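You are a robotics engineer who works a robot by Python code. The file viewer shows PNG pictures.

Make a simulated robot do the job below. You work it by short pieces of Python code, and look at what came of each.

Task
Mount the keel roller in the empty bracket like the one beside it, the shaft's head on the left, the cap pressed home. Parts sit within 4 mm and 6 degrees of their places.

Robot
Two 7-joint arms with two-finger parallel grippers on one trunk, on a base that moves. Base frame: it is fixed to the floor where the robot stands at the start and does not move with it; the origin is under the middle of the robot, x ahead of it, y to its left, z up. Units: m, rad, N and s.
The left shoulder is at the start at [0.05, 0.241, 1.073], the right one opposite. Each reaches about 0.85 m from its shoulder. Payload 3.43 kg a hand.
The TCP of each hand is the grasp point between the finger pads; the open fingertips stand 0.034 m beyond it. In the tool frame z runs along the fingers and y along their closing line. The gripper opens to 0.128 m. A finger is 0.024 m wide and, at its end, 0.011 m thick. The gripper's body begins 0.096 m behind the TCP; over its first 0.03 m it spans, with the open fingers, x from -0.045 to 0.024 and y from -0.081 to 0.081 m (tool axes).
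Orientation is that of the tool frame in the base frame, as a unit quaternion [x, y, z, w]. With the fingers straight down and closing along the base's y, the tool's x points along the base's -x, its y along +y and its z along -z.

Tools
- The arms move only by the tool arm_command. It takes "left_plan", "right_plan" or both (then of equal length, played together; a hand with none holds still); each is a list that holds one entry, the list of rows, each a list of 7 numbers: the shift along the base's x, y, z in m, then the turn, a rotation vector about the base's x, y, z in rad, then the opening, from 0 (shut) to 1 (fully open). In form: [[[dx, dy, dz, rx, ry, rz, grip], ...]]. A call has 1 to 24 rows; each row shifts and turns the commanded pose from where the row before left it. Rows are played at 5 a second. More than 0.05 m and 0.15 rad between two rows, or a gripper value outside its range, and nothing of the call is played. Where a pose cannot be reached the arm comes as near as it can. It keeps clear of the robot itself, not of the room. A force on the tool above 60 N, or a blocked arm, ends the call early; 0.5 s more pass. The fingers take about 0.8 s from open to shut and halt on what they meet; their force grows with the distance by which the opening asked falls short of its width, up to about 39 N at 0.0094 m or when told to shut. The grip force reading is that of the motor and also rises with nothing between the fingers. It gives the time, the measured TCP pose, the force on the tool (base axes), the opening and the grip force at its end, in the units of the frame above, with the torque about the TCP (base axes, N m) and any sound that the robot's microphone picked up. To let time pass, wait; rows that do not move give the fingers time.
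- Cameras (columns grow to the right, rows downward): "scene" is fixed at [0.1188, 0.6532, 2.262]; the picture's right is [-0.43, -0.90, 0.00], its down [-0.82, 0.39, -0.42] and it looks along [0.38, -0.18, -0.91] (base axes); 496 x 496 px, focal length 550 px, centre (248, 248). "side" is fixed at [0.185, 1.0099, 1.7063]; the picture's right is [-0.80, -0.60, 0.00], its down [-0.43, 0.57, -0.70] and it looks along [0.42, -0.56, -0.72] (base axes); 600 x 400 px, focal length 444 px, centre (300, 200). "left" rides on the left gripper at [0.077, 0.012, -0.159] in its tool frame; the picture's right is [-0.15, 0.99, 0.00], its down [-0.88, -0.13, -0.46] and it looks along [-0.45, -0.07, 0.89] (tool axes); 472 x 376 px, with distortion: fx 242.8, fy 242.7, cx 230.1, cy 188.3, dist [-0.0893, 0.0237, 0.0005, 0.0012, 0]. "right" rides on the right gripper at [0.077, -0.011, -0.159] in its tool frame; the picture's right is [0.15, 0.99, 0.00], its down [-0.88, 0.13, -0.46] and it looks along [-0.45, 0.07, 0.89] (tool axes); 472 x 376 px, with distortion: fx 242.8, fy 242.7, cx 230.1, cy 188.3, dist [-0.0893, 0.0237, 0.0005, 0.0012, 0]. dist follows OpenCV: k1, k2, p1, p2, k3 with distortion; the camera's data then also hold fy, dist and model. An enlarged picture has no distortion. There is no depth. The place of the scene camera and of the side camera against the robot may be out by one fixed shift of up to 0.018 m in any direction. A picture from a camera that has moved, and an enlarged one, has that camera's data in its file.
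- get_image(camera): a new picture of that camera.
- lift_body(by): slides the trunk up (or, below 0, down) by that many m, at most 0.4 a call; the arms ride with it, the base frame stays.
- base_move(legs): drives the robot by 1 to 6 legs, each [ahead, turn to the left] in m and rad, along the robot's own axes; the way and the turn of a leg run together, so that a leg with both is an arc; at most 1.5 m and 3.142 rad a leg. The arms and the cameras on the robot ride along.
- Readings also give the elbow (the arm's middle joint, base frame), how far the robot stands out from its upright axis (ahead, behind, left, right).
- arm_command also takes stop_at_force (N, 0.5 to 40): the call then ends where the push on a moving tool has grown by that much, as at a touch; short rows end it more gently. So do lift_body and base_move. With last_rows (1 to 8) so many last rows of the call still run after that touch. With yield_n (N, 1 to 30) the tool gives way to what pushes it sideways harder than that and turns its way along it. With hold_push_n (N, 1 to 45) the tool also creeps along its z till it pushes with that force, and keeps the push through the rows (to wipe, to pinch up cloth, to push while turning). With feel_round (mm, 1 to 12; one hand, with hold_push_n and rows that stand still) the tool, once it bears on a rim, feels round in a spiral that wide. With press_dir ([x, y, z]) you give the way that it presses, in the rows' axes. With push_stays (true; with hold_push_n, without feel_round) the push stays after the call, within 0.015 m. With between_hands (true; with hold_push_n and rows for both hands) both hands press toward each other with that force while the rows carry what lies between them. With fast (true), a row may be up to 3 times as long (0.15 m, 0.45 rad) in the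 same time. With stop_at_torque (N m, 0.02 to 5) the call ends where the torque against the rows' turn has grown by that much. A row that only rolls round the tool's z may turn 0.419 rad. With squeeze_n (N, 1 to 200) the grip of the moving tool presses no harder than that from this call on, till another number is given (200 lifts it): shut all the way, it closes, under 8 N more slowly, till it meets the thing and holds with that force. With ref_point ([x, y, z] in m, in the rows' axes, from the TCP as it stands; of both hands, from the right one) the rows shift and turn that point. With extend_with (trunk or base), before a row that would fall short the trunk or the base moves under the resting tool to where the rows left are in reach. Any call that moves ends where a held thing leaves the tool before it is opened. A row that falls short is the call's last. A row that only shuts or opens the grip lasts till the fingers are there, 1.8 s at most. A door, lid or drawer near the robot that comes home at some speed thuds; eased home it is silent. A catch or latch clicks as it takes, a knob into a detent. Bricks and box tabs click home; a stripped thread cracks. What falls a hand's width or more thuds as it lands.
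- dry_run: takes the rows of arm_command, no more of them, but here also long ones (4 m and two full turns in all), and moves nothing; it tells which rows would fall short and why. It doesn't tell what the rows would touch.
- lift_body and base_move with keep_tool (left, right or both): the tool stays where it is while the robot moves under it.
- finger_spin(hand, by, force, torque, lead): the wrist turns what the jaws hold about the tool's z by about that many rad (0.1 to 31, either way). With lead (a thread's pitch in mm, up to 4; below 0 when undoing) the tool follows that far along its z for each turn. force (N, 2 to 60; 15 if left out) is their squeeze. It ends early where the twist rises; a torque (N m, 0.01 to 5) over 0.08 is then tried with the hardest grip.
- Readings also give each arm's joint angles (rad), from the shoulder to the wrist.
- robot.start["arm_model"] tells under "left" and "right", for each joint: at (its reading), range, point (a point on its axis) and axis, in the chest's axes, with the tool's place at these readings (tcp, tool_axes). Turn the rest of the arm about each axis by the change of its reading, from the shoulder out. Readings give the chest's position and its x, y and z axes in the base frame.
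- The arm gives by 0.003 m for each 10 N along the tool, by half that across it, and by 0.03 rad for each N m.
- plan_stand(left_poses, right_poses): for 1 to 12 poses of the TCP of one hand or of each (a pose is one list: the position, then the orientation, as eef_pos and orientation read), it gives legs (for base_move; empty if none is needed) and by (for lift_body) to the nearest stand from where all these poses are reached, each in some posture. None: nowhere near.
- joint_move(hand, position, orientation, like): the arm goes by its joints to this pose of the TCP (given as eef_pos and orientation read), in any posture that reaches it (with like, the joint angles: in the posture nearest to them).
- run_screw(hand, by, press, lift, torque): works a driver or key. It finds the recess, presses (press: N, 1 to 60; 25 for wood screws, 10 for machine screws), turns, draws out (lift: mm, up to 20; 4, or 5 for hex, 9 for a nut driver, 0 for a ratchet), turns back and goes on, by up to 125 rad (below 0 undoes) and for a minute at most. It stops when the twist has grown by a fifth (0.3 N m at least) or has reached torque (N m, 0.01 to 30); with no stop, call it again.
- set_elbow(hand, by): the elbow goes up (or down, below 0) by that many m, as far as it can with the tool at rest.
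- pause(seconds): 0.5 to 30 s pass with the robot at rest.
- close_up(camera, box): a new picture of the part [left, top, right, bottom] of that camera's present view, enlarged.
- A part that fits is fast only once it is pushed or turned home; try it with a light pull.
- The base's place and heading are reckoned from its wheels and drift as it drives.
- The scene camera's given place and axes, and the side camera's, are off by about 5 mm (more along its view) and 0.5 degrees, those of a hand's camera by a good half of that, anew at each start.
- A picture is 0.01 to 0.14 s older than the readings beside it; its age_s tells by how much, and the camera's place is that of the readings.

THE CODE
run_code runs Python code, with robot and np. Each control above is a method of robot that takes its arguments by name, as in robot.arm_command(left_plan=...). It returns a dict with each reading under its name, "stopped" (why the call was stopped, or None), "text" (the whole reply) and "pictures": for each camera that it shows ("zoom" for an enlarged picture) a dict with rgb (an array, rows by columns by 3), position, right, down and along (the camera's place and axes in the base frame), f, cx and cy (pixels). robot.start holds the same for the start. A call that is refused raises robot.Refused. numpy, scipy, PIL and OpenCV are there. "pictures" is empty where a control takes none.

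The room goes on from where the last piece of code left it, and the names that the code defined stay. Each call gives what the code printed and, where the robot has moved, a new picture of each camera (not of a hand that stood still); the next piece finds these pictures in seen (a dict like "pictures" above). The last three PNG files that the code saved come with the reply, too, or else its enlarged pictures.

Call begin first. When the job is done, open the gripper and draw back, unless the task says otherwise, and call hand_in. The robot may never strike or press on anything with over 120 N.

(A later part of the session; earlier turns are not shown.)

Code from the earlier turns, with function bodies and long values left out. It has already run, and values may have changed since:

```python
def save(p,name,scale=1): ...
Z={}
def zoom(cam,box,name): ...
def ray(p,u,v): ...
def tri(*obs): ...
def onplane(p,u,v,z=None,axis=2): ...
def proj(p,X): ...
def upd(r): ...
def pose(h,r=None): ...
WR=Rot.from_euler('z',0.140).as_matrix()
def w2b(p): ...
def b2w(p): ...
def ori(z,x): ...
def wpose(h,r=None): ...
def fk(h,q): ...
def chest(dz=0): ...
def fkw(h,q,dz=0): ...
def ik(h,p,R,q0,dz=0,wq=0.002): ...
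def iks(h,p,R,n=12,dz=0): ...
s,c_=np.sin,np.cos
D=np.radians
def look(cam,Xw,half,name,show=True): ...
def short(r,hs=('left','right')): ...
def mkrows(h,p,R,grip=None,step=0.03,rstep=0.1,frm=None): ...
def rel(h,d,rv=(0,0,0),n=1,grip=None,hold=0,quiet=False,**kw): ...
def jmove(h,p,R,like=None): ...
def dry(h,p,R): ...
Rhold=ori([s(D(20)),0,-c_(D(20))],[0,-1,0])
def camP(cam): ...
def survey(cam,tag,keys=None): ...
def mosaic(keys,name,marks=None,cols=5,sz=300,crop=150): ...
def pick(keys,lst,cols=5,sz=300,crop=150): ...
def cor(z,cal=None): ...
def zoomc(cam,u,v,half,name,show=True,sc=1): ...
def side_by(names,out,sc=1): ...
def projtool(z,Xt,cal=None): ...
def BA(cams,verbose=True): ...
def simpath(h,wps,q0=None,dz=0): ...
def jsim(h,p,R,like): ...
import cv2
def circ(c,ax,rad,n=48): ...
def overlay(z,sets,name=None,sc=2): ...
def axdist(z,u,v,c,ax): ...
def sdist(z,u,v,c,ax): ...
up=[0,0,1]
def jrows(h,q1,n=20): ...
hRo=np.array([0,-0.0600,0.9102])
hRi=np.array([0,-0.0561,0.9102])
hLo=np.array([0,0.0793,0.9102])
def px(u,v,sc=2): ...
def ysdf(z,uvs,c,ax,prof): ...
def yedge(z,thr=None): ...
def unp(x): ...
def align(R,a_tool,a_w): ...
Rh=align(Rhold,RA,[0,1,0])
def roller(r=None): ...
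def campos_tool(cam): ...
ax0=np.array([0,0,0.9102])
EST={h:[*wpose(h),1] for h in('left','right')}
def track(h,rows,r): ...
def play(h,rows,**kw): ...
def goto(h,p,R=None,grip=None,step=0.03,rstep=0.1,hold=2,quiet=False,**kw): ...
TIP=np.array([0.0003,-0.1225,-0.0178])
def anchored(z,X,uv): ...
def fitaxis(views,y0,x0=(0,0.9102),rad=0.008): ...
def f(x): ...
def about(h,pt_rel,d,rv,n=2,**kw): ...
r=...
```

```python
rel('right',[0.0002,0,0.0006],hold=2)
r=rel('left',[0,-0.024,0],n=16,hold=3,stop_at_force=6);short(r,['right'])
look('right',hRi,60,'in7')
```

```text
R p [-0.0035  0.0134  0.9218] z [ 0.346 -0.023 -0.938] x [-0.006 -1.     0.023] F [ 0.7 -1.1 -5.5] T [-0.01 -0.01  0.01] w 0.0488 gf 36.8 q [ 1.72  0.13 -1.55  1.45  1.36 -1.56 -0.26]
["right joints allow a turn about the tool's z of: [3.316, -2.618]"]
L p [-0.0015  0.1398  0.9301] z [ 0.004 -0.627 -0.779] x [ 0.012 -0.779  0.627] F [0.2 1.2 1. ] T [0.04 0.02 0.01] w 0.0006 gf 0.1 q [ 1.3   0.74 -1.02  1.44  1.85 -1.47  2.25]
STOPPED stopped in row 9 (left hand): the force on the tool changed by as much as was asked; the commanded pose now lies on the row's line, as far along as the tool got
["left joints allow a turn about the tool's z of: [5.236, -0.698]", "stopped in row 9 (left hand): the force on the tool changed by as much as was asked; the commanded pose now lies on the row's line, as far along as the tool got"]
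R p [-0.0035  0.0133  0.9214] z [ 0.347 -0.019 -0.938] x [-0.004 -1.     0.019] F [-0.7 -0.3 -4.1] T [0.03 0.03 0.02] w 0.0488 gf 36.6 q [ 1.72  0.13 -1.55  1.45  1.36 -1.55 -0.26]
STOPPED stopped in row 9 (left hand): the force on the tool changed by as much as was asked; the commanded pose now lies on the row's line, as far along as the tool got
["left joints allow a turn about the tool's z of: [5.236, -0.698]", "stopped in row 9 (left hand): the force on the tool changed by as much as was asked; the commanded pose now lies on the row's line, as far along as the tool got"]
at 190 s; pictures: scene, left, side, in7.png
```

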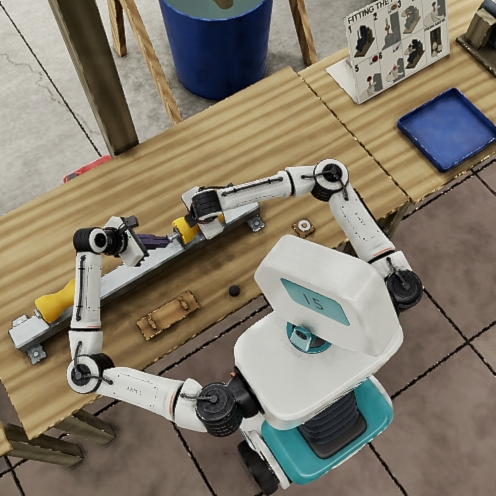

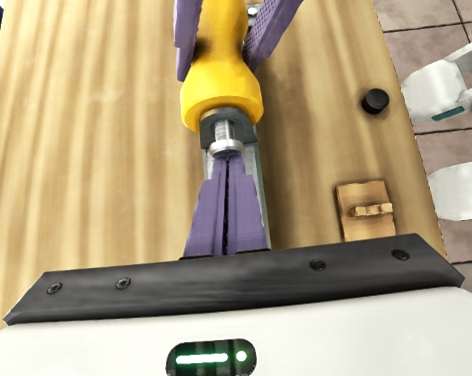

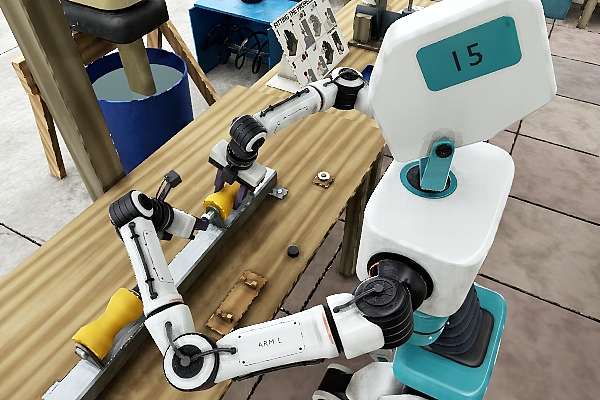

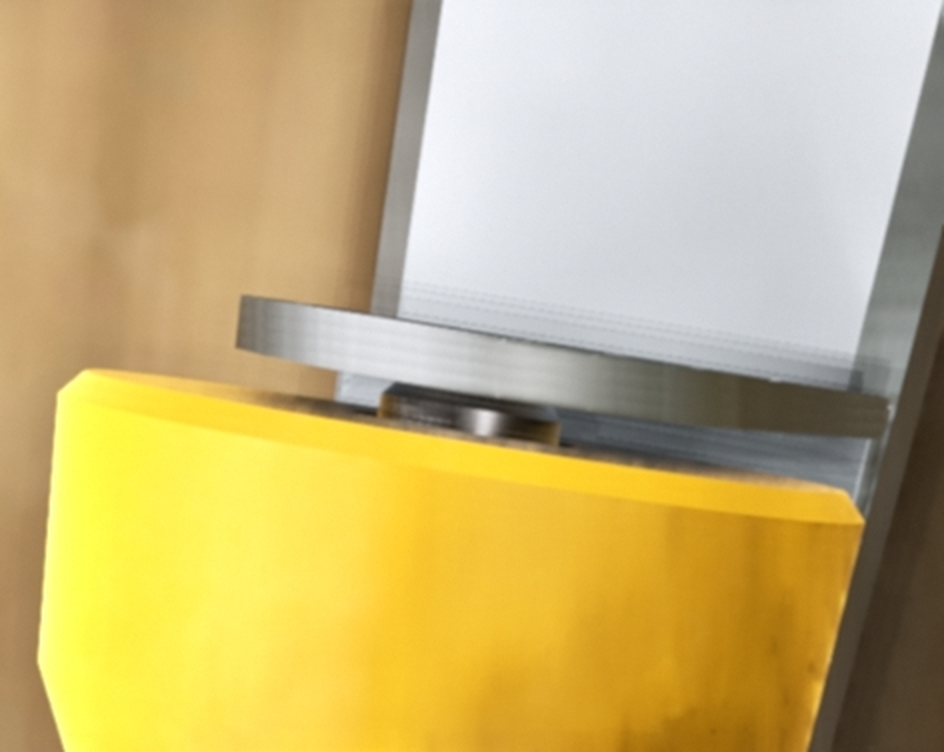

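```python
def toref(z,ref):
    sc=ref['f']/z['f'];M=np.array([[sc,0,ref['cx']-sc*z['cx']],[0,sc,ref['cy']-sc*z['cy']]])
    return cv2.warpAffine(np.asarray(z['rgb']).astype(np.uint8),M,ref['rgb'].shape[1::-1],flags=cv2.INTER_CUBIC)
def cmp(ref,z,name='m.png'):
    A=np.asarray(ref['rgb']).astype(np.uint8);B=toref(z,ref)
    g=lambda im:cv2.GaussianBlur(cv2.cvtColor(im,cv2.COLOR_RGB2GRAY).astype(np.float32),(0,0),1)
    gA,gB=g(A),g(B)
    save(np.dstack([gA,gB,gB]).clip(0,255),name,3)
    out={}
    for n,(x0,y0,x1,y1) in dict(rollL=(15,175,70,225),rollR=(405,235,455,285),earTop=(110,135,165,178),earBase=(425,175,462,222),beamFar=(185,20,250,120),beamNear=(425,20,465,120)).items():
        m=12;T=gA[y0:y1,x0:x1];Sx=cv2.copyMakeBorder(gB,m,m,m,m,cv2.BORDER_REPLICATE)[y0:y1+2*m,x0:x1+2*m]
        T4=cv2.resize(T,None,fx=4,fy=4,interpolation=cv2.INTER_CUBIC);S4=cv2.resize(Sx,None,fx=4,fy=4,interpolation=cv2.INTER_CUBIC)
        res=cv2.matchTemplate(S4,T4,cv2.TM_CCOEFF_NORMED);_,mx,_,loc=cv2.minMaxLoc(res);out[n]=(np.array(loc)/4-m);print(n,out[n],round(mx,3))
    return out
cmp(Z['ref_r'],Z['in7']);print(Z['ref_r']['f'])
```

```text
rollL [2.75 0.25] 0.993
rollR [-1.25 -0.25] 0.949
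earTop [1.   2.25] 0.981
earBase [2.5 2. ] 0.989
beamFar [1.   2.25] 1.0
beamNear [3.   0.25] 0.999
894.2
at 190 s; pictures: m.png
```

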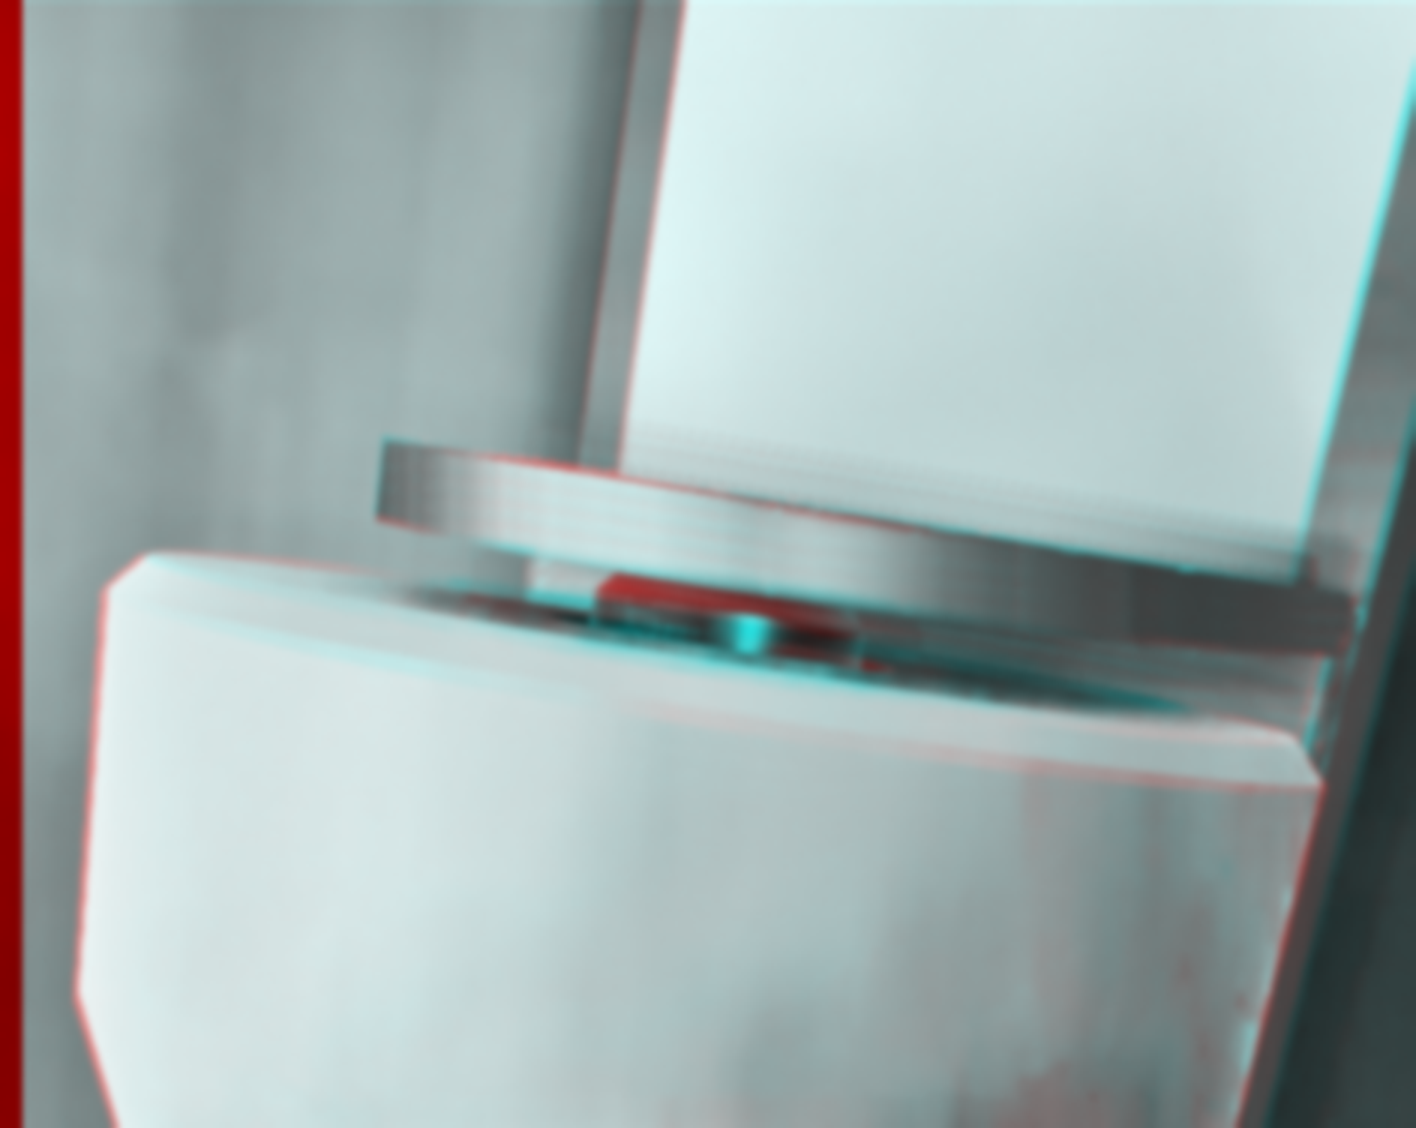

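```python
rel('left',[0,0.001,0],hold=1,quiet=True)
rel('right',-0.0013*Rh[:,2],n=2,hold=3)
look('right',hRi,60,'in8',show=False);cmp(Z['ref_r'],Z['in8'])
```

```text
R p [-0.003   0.0143  0.9208] z [ 0.344 -0.024 -0.939] x [-0.005 -1.     0.024] F [-0.1 -0.3 -6.3] T [-0.07  0.05 -0.02] w 0.0488 gf 36.0 q [ 1.72  0.13 -1.55  1.45  1.36 -1.56 -0.26]
["right joints allow a turn about the tool's z of: [3.316, -2.618]"]
rollL [3.5 0. ] 0.988
rollR [-1.5 -0.5] 0.954
earTop [0.75 3.5 ] 0.985
earBase [0.  3.5] 0.992
beamFar [ 0.75 -3.5 ] 1.0
beamNear [1.   0.25] 0.999
at 192 s; pictures: scene, side, m.png
```

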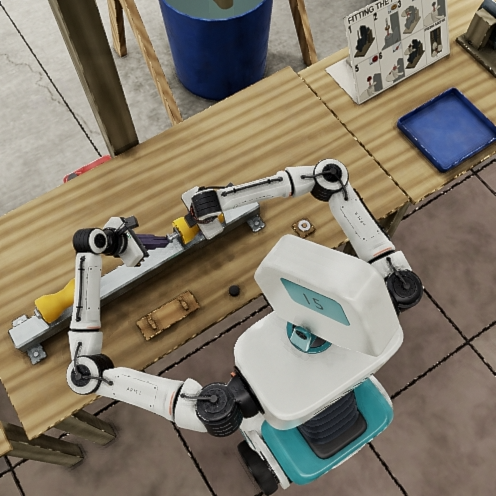

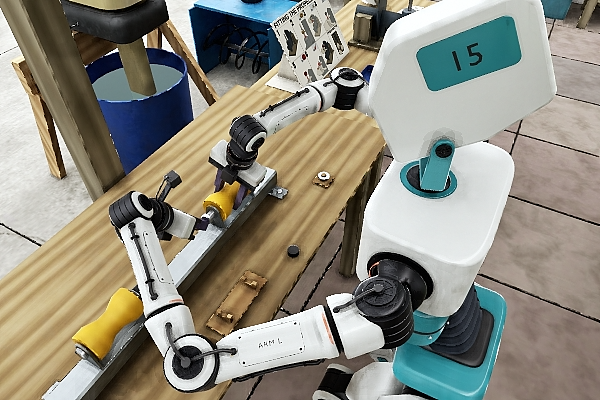

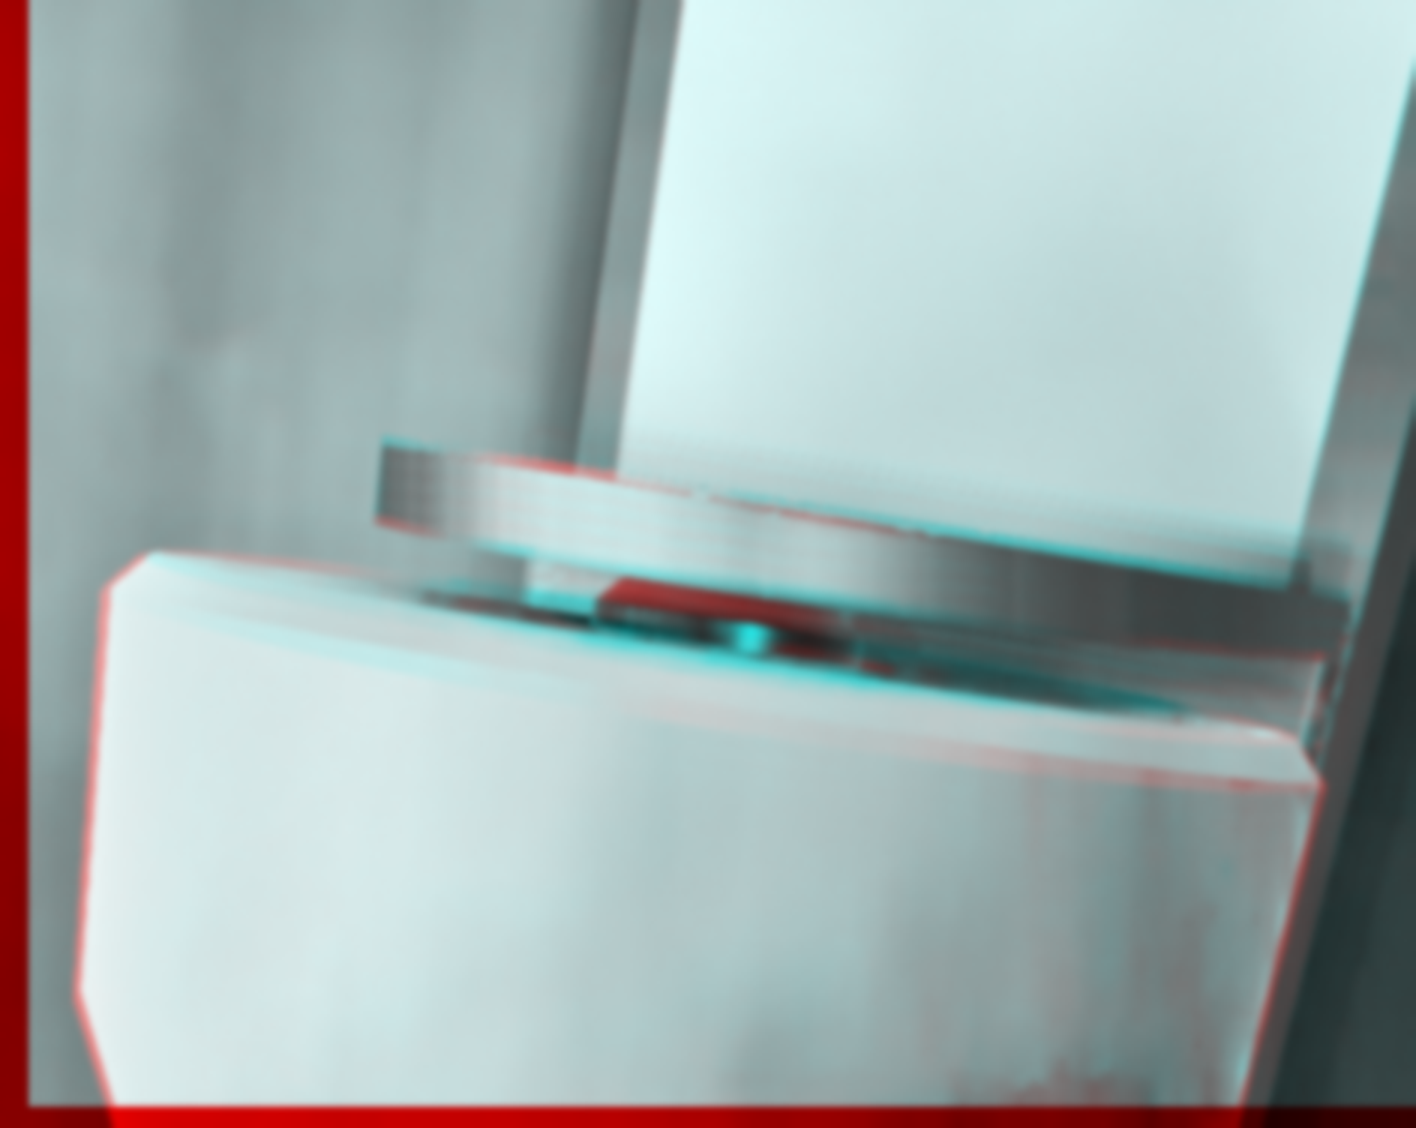

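```python
rel('right',-0.0014*Rh[:,2],rv=np.array([-0.012*c_(D(20)),0,-0.012*s(D(20))]),n=2,hold=2)
look('right',hRi,60,'in9',show=False);cmp(Z['ref_r'],Z['in9'])
r=rel('left',[0,-0.014,0],n=12,hold=2,stop_at_force=4);short(r,['right'])
look('right',hRi,60,'in10')
```

```text
R p [-0.0047  0.0142  0.9231] z [ 0.346 -0.038 -0.937] x [-0.006 -0.999  0.038] F [ 0.6 -1.4 -6.7] T [-0.11  0.04 -0.07] w 0.0488 gf 37.0 q [ 1.73  0.12 -1.56  1.44  1.37 -1.57 -0.26]
["right joints allow a turn about the tool's z of: [3.316, -2.618]"]
rollL [3.5  0.25] 0.992
rollR [-1.75 -1.  ] 0.972
earTop [4. 0.] 0.988
earBase [-2.   4.5] 0.991
beamFar [2. 3.] 0.999
beamNear [ 0.  -1.5] 0.999
L p [-0.0009  0.1254  0.9289] z [ 0.011 -0.63  -0.777] x [ 0.006 -0.777  0.63 ] F [ 0.1  1.4 -0.3] T [0.05 0.   0.04] w 0.0006 gf 0.1 q [ 1.29  0.72 -1.02  1.45  1.84 -1.45  2.28]
["left joints allow a turn about the tool's z of: [5.236, -0.698]"]
R p [-0.0047  0.0142  0.9233] z [ 0.349 -0.035 -0.936] x [-0.005 -0.999  0.036] F [-0.2 -2.2 -6. ] T [-0.07  0.03 -0.02] w 0.0483 gf 36.4 q [ 1.73  0.12 -1.56  1.44  1.37 -1.57 -0.26]
["left joints allow a turn about the tool's z of: [5.236, -0.698]"]
at 196 s; pictures: scene, left, side, m.png, in10.png
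```

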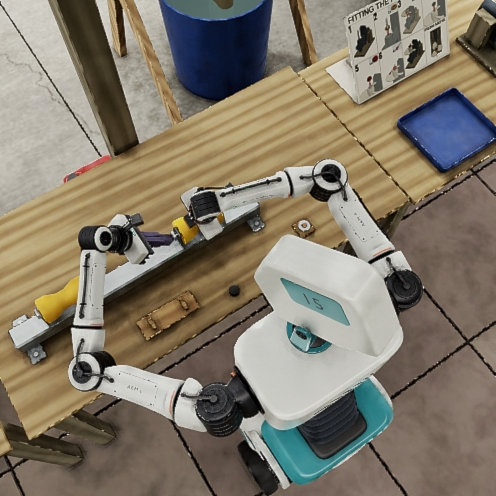

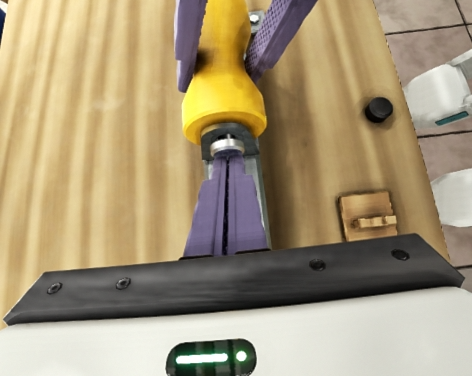

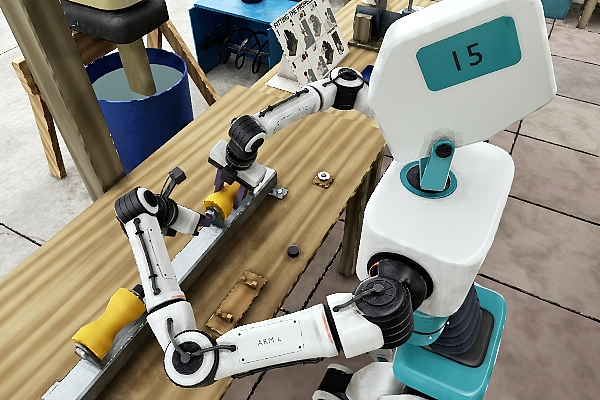

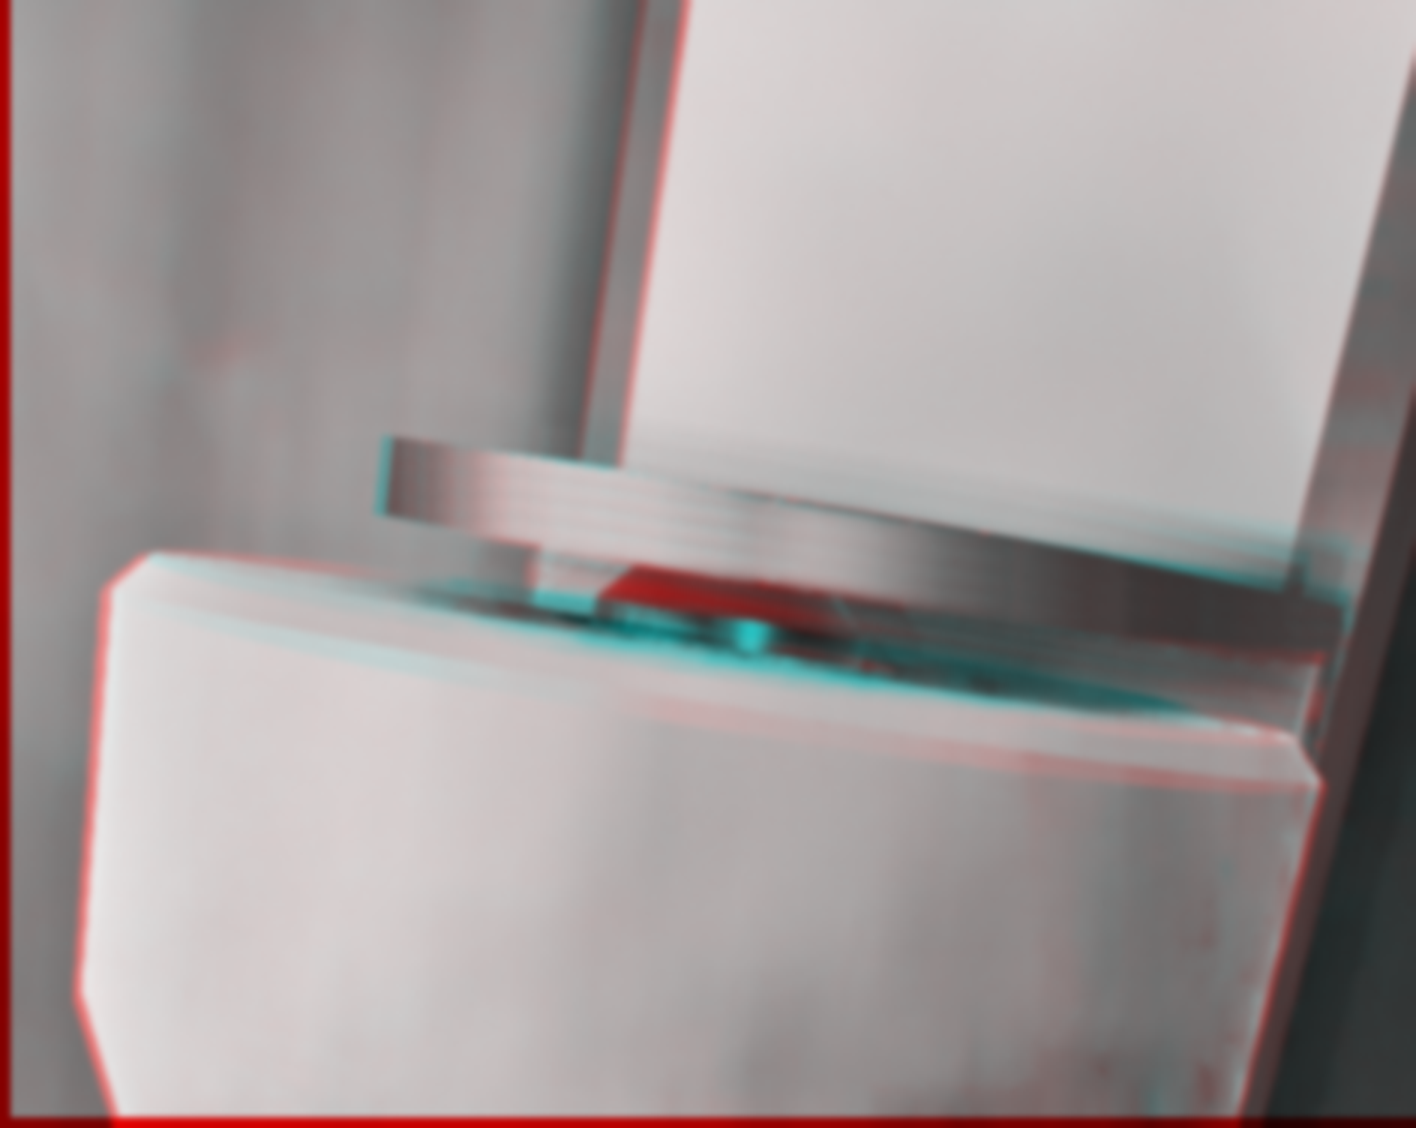

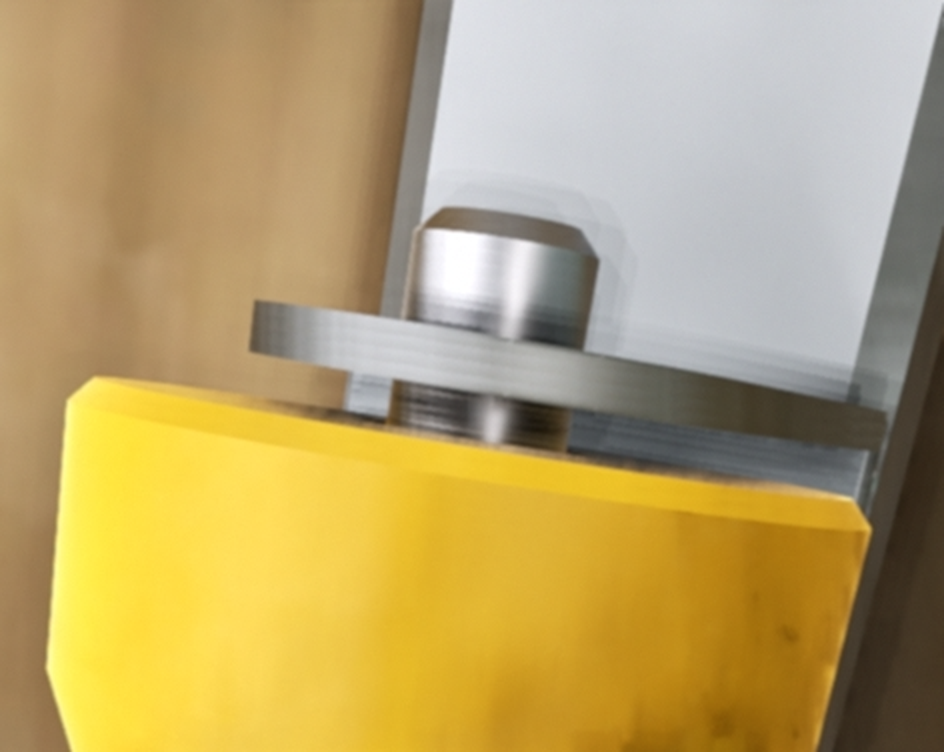

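```python
r=rel('left',[0,-0.016,0],n=12,hold=2,stop_at_force=8);short(r,['right'])
rel('right',[0,0,0],grip=0.42,hold=3,quiet=True)
rel('right',[0,0,0],grip=0.5,hold=2)
look('right',hRo,60,'in11')
rel('right',-0.075*Rh[:,2],n=5,stop_at_force=5)
look('left',hLo,45,'in12')
```

```text
L p [-0.0001  0.1196  0.9283] z [ 0.01  -0.622 -0.783] x [ 0.009 -0.783  0.622] F [ 0.2  2.4 -0.2] T [ 0.02  0.01 -0.03] w 0.0006 gf 0.1 q [ 1.3   0.7  -1.03  1.45  1.82 -1.45  2.3 ]
STOPPED stopped in row 9 (left hand): the force on the tool changed by as much as was asked; the commanded pose now lies on the row's line, as far along as the tool got
["left joints allow a turn about the tool's z of: [5.236, -0.698]", "stopped in row 9 (left hand): the force on the tool changed by as much as was asked; the commanded pose now lies on the row's line, as far along as the tool got"]
R p [-0.0048  0.0142  0.923 ] z [ 0.345 -0.037 -0.938] x [-0.007 -0.999  0.037] F [ 1.1  0.6 -4.5] T [-0.04  0.01 -0.03] w 0.0483 gf 36.5 q [ 1.72  0.12 -1.56  1.44  1.37 -1.57 -0.26]
STOPPED stopped in row 9 (left hand): the force on the tool changed by as much as was asked; the commanded pose now lies on the row's line, as far along as the tool got
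["left joints allow a turn about the tool's z of: [5.236, -0.698]", "stopped in row 9 (left hand): the force on the tool changed by as much as was asked; the commanded pose now lies on the row's line, as far along as the tool got"]
R p [-0.004   0.0142  0.9237] z [ 0.345 -0.037 -0.938] x [-0.007 -0.999  0.037] F [-0.2 -0.2  0.3] T [ 0.02 -0.01  0.  ] w 0.0633 gf 0.0 q [ 1.73  0.12 -1.56  1.44  1.37 -1.57 -0.26]
["right joints allow a turn about the tool's z of: [3.316, -2.618]"]
R p [-0.0301  0.0122  0.9939] z [ 0.345 -0.037 -0.938] x [-0.007 -0.999  0.037] F [-0.6  0.1  0.1] T [ 0.02 -0.01 -0.01] w 0.0633 gf 0.1 q [ 1.83  0.12 -1.46  1.46  1.46 -1.7  -0.25]
["right joints allow a turn about the tool's z of: [3.316, -2.618]"]
at 204 s; pictures: scene, right, left, side, in11.png, in12.png
```

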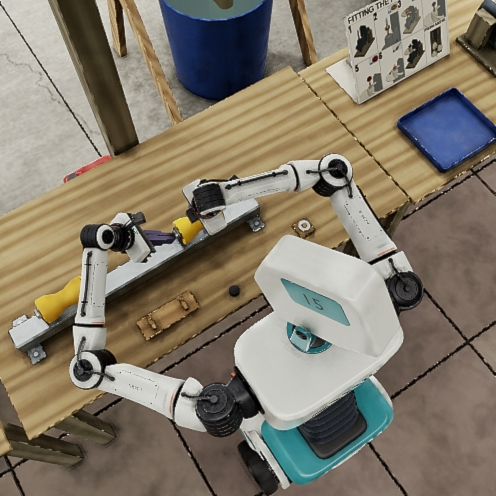

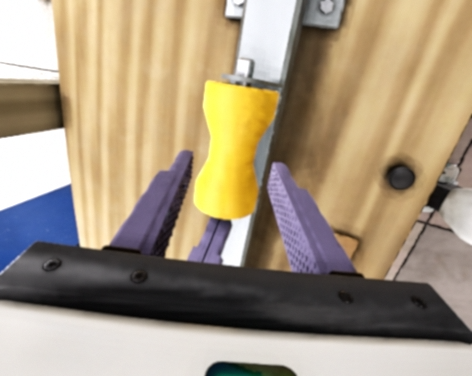

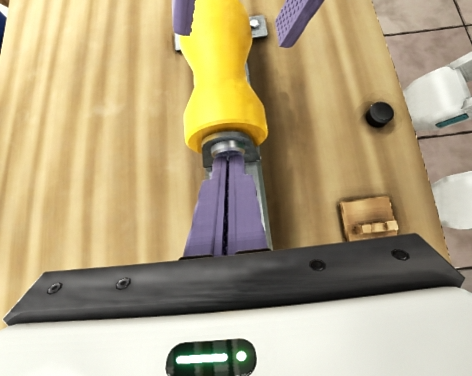

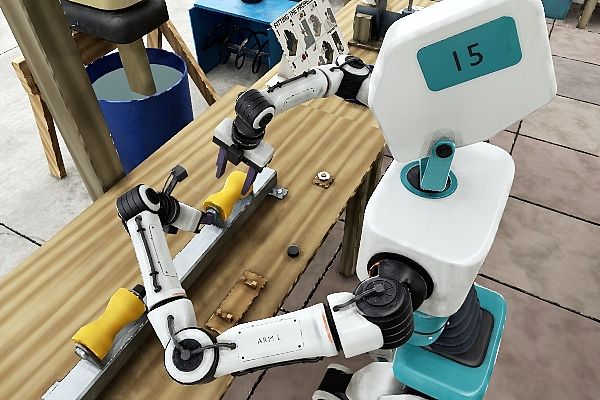

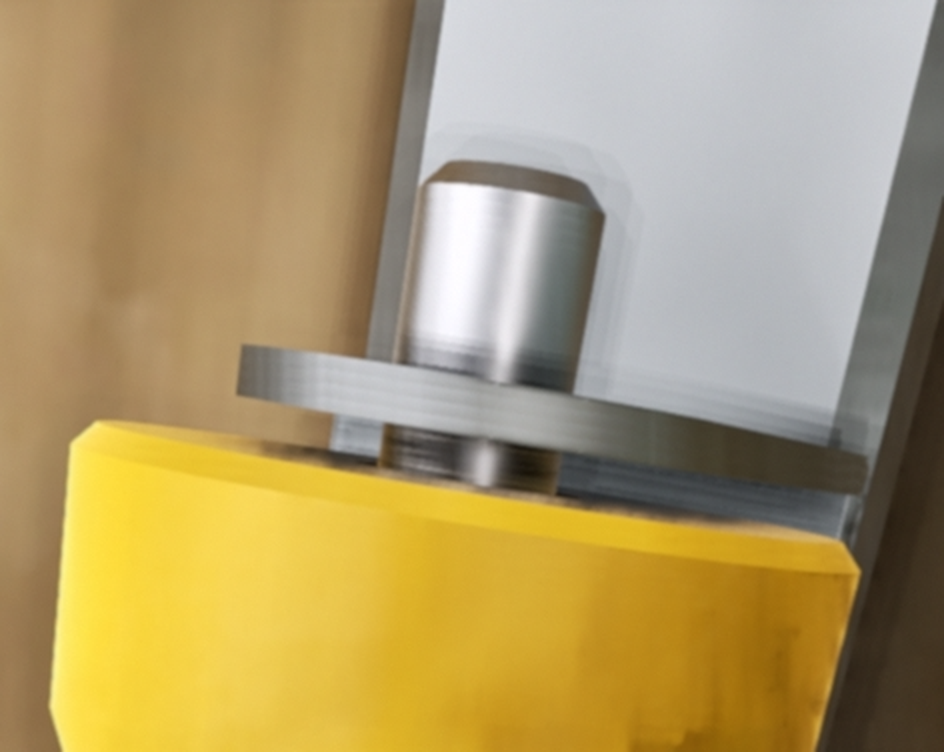

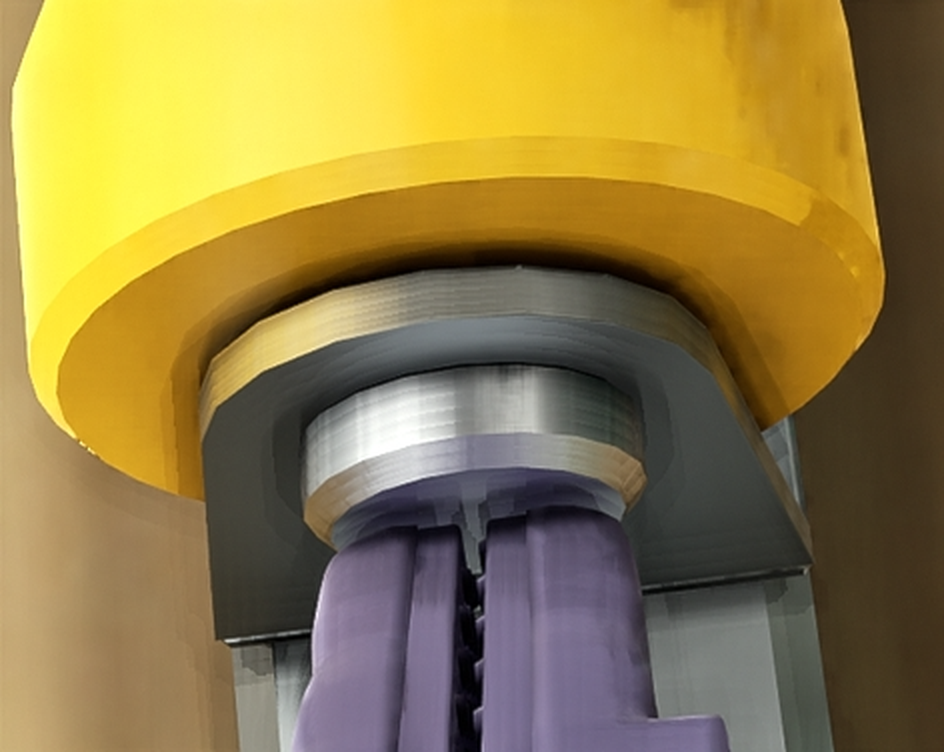

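```python
print('tip',sdist(Z['in11'],517/2,170/2,ax0,[0,1,0]),'ear',sdist(Z['in11'],488/2,382/2,ax0,[0,1,0]))
al=D(15)
Rw=ori([0,-s(al),-c_(al)],[0,c_(al),-s(al)]);Rput=ori([0,c_(al),-s(al)],[0,s(al),c_(al)])
Xw,e=tri((cor(Z['w1']),474/2,307/2),(cor(Z['w2']),473/2,309/2));Xw=b2w(Xw);print(Xw,e)
goto('right',[-0.05,-0.2,1.04],Rhold,quiet=True)
goto('right',[-0.09,-0.25,1.02],ori([0.1,0,-1],[-1,0,0]),rstep=0.14,quiet=True)
goto('right',[-0.13,-0.255,0.97],Rw,rstep=0.14,grip=0.42)
WG=Xw-[0,0,0.0015];WD=0.030
goto('right',WG-WD*Rw[:,2]+[0,0,0.03],Rw)
z=look('right',Xw,50,'w3',show=False)
overlay(z,[circ(Xw,up,0.017),circ(Xw,up,0.0086)],'m.png')
```

```text
tip (np.float64(-0.0013206013598919654), np.float64(-0.07616349527353444)) ear (np.float64(-0.00077044377697568), np.float64(-0.06034174700326306))
[-0.1398 -0.2608  0.8215] [0.0005, 0.0005]
R p [-0.1299 -0.254   0.9701] z [ 0.001 -0.263 -0.965] x [-0.006  0.965 -0.263] F [-0.1  0.2 -0.7] T [-0.04  0.02 -0.04] w 0.0536 gf 0.1 q [ 2.13  0.78 -1.85  1.93  1.85 -1.78  2.64]
["right joints allow a turn about the tool's z of: [0.349, -5.585]"]
R p [-0.1401 -0.2533  0.8773] z [ 0.001 -0.259 -0.966] x [ 0.005  0.966 -0.259] F [ 0.3 -0.  -0.3] T [-0.02 -0.01  0.01] w 0.0536 gf 0.0 q [ 1.97  0.8  -1.95  2.05  1.68 -1.62  2.74]
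["right joints allow a turn about the tool's z of: [0.175, -5.76]"]
at 213 s; pictures: scene, right, side, m.png
```

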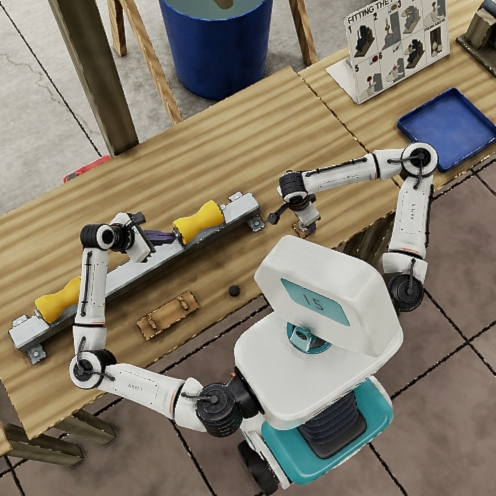

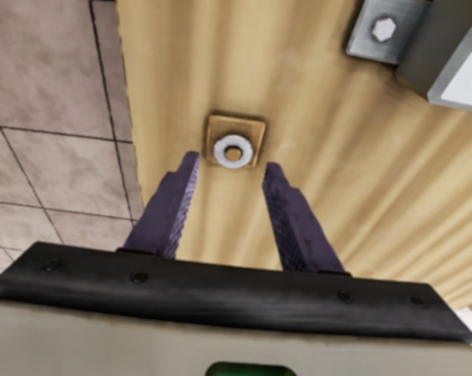

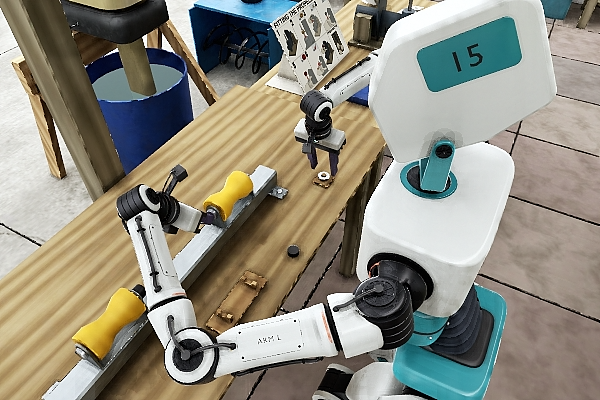

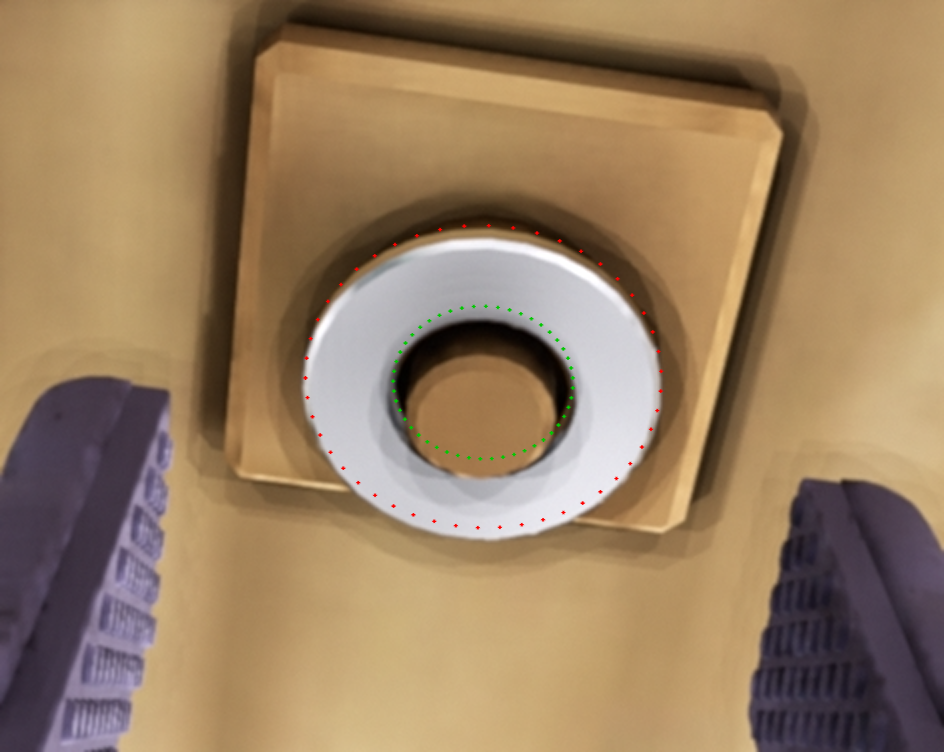

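```python
Xw,e=tri((cor(Z['w1']),474/2,307/2),(cor(Z['w2']),473/2,309/2),(cor(Z['w3']),483/2,393/2),(cor(Z['ro8']),841.5/2,58/2));Xw=b2w(Xw);print(Xw,e)
print(EST['right'][0],wpose('right')[0])
WG=Xw-[0,0,0.0015];WD=0.0295
goto('right',WG-WD*Rw[:,2],Rw,grip=0.34,step=0.005,stop_at_force=3)
z=look('right',Xw,50,'w4')
def toolpts(z,pts):
    p,R=z['tcp'];return np.array([b2w(p+R@np.array(x)) for x in pts])
print('expected top centre px',proj(cor(z),w2b(toolpts(z,[Rw.T@(WD*Rw[:,2]+[0,0,0.0015])])[0]))*2)
look('side',Xw,20,'w4s')
```

```text
[-0.1402 -0.2608  0.822 ] [0.0006, 0.0006, 0.0007, 0.0011]
[-0.1399 -0.2531  0.8787] [-0.1401 -0.2533  0.8773]
R p [-0.1399 -0.2526  0.849 ] z [ 0.001 -0.259 -0.966] x [ 0.005  0.966 -0.259] F [ 0.7  0.1 -0.3] T [-0.01  0.    0.01] w 0.0438 gf 0.0 q [ 1.91  0.8  -1.97  2.05  1.61 -1.57  2.77]
["right joints allow a turn about the tool's z of: [0.175, -5.76]"]
expected top centre px [503.5106 376.7922]
at 215 s; pictures: scene, right, side, w4.png, w4s.png
```

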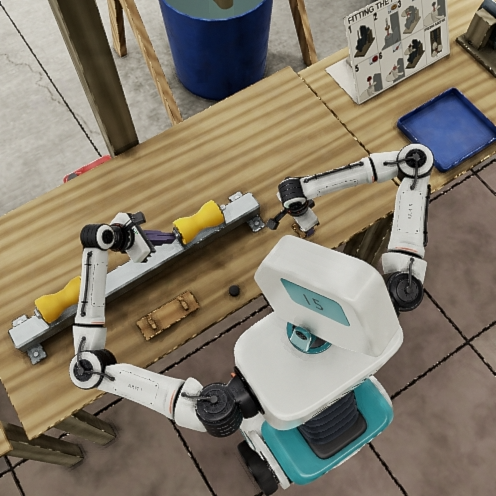

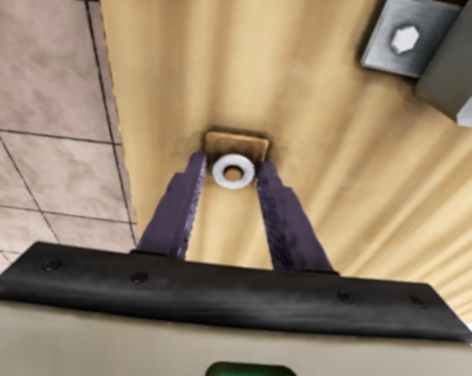

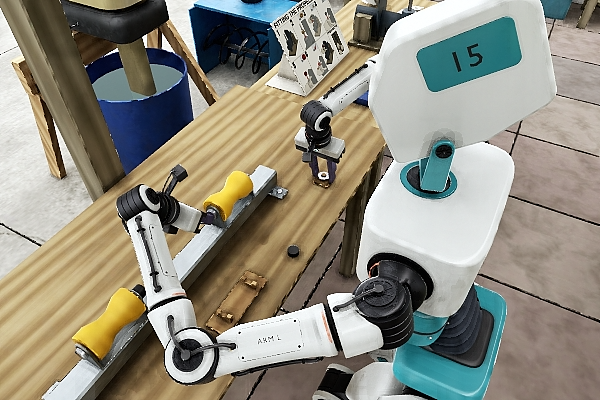

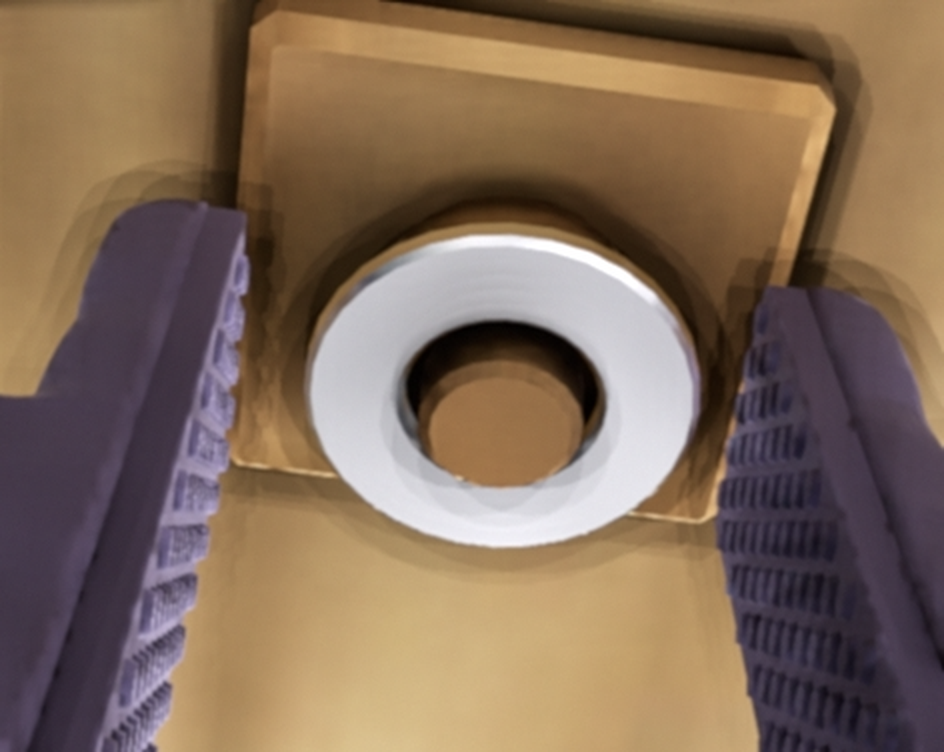

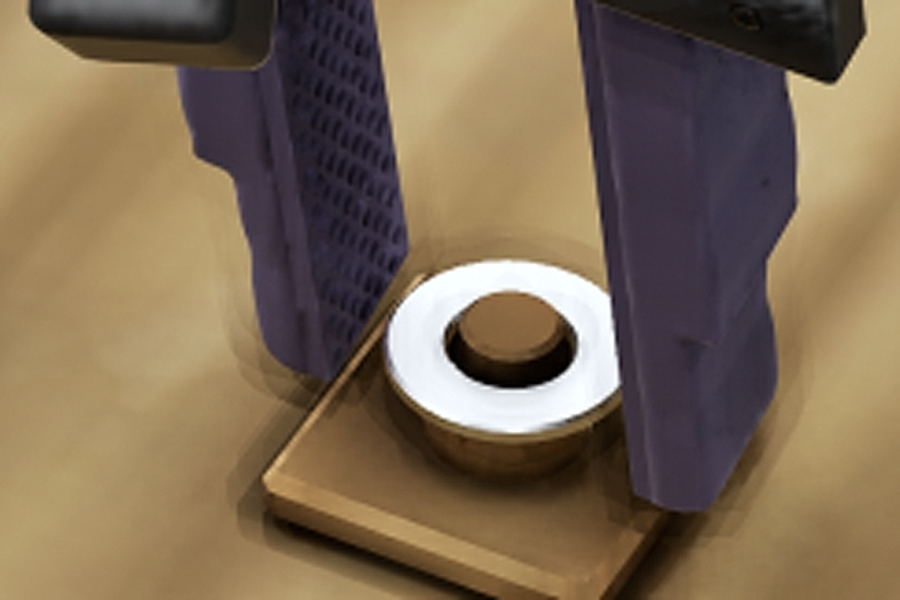

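```python
zb=anchored(Z['w4s'],Xw,(511/1.5,345/1.5))
def onx(z,u,v,x):
    o,d=ray(cor(z),u,v);o=b2w(o);d=WR.T@d;return o+d*(x-o[0])/d[0]
a_=onx(zb,330/1.5,380/1.5,Xw[0]+0.0214);b_=onx(zb,408/1.5,250/1.5,Xw[0]+0.0214);print(a_-Xw,b_-Xw,(a_+b_)/2-Xw,'planned',(0.034-WD)*Rw[:,2]-[0,0,0.0015])
rel('right',[0.0012,-0.0005,0.0],hold=1,grip=0.30)
rel('right',[0,0,0],grip=0.0,hold=4,squeeze_n=25)
z=look('right',Xw,50,'w5')
```

```text
[ 0.0214  0.0111 -0.0068] [ 0.0214 -0.0117 -0.0014] [ 0.0214 -0.0003 -0.0041] planned [ 0.     -0.0012 -0.0058]
R p [-0.1391 -0.2526  0.8498] z [ 0.001 -0.259 -0.966] x [ 0.005  0.966 -0.259] F [0.4 0.  0.3] T [ 0.    0.   -0.02] w 0.0387 gf 0.1 q [ 1.91  0.8  -1.97  2.05  1.61 -1.57  2.76]
["right joints allow a turn about the tool's z of: [0.175, -5.76]"]
R p [-0.1392 -0.2522  0.8497] z [ 0.002 -0.259 -0.966] x [-0.003  0.966 -0.259] F [ 0.4  0.7 -0.8] T [-0.01  0.02  0.01] w 0.0329 gf 22.7 q [ 1.91  0.8  -1.97  2.05  1.61 -1.57  2.76]
["right joints allow a turn about the tool's z of: [0.175, -5.76]"]
at 218 s; pictures: scene, right, side, w5.png
```

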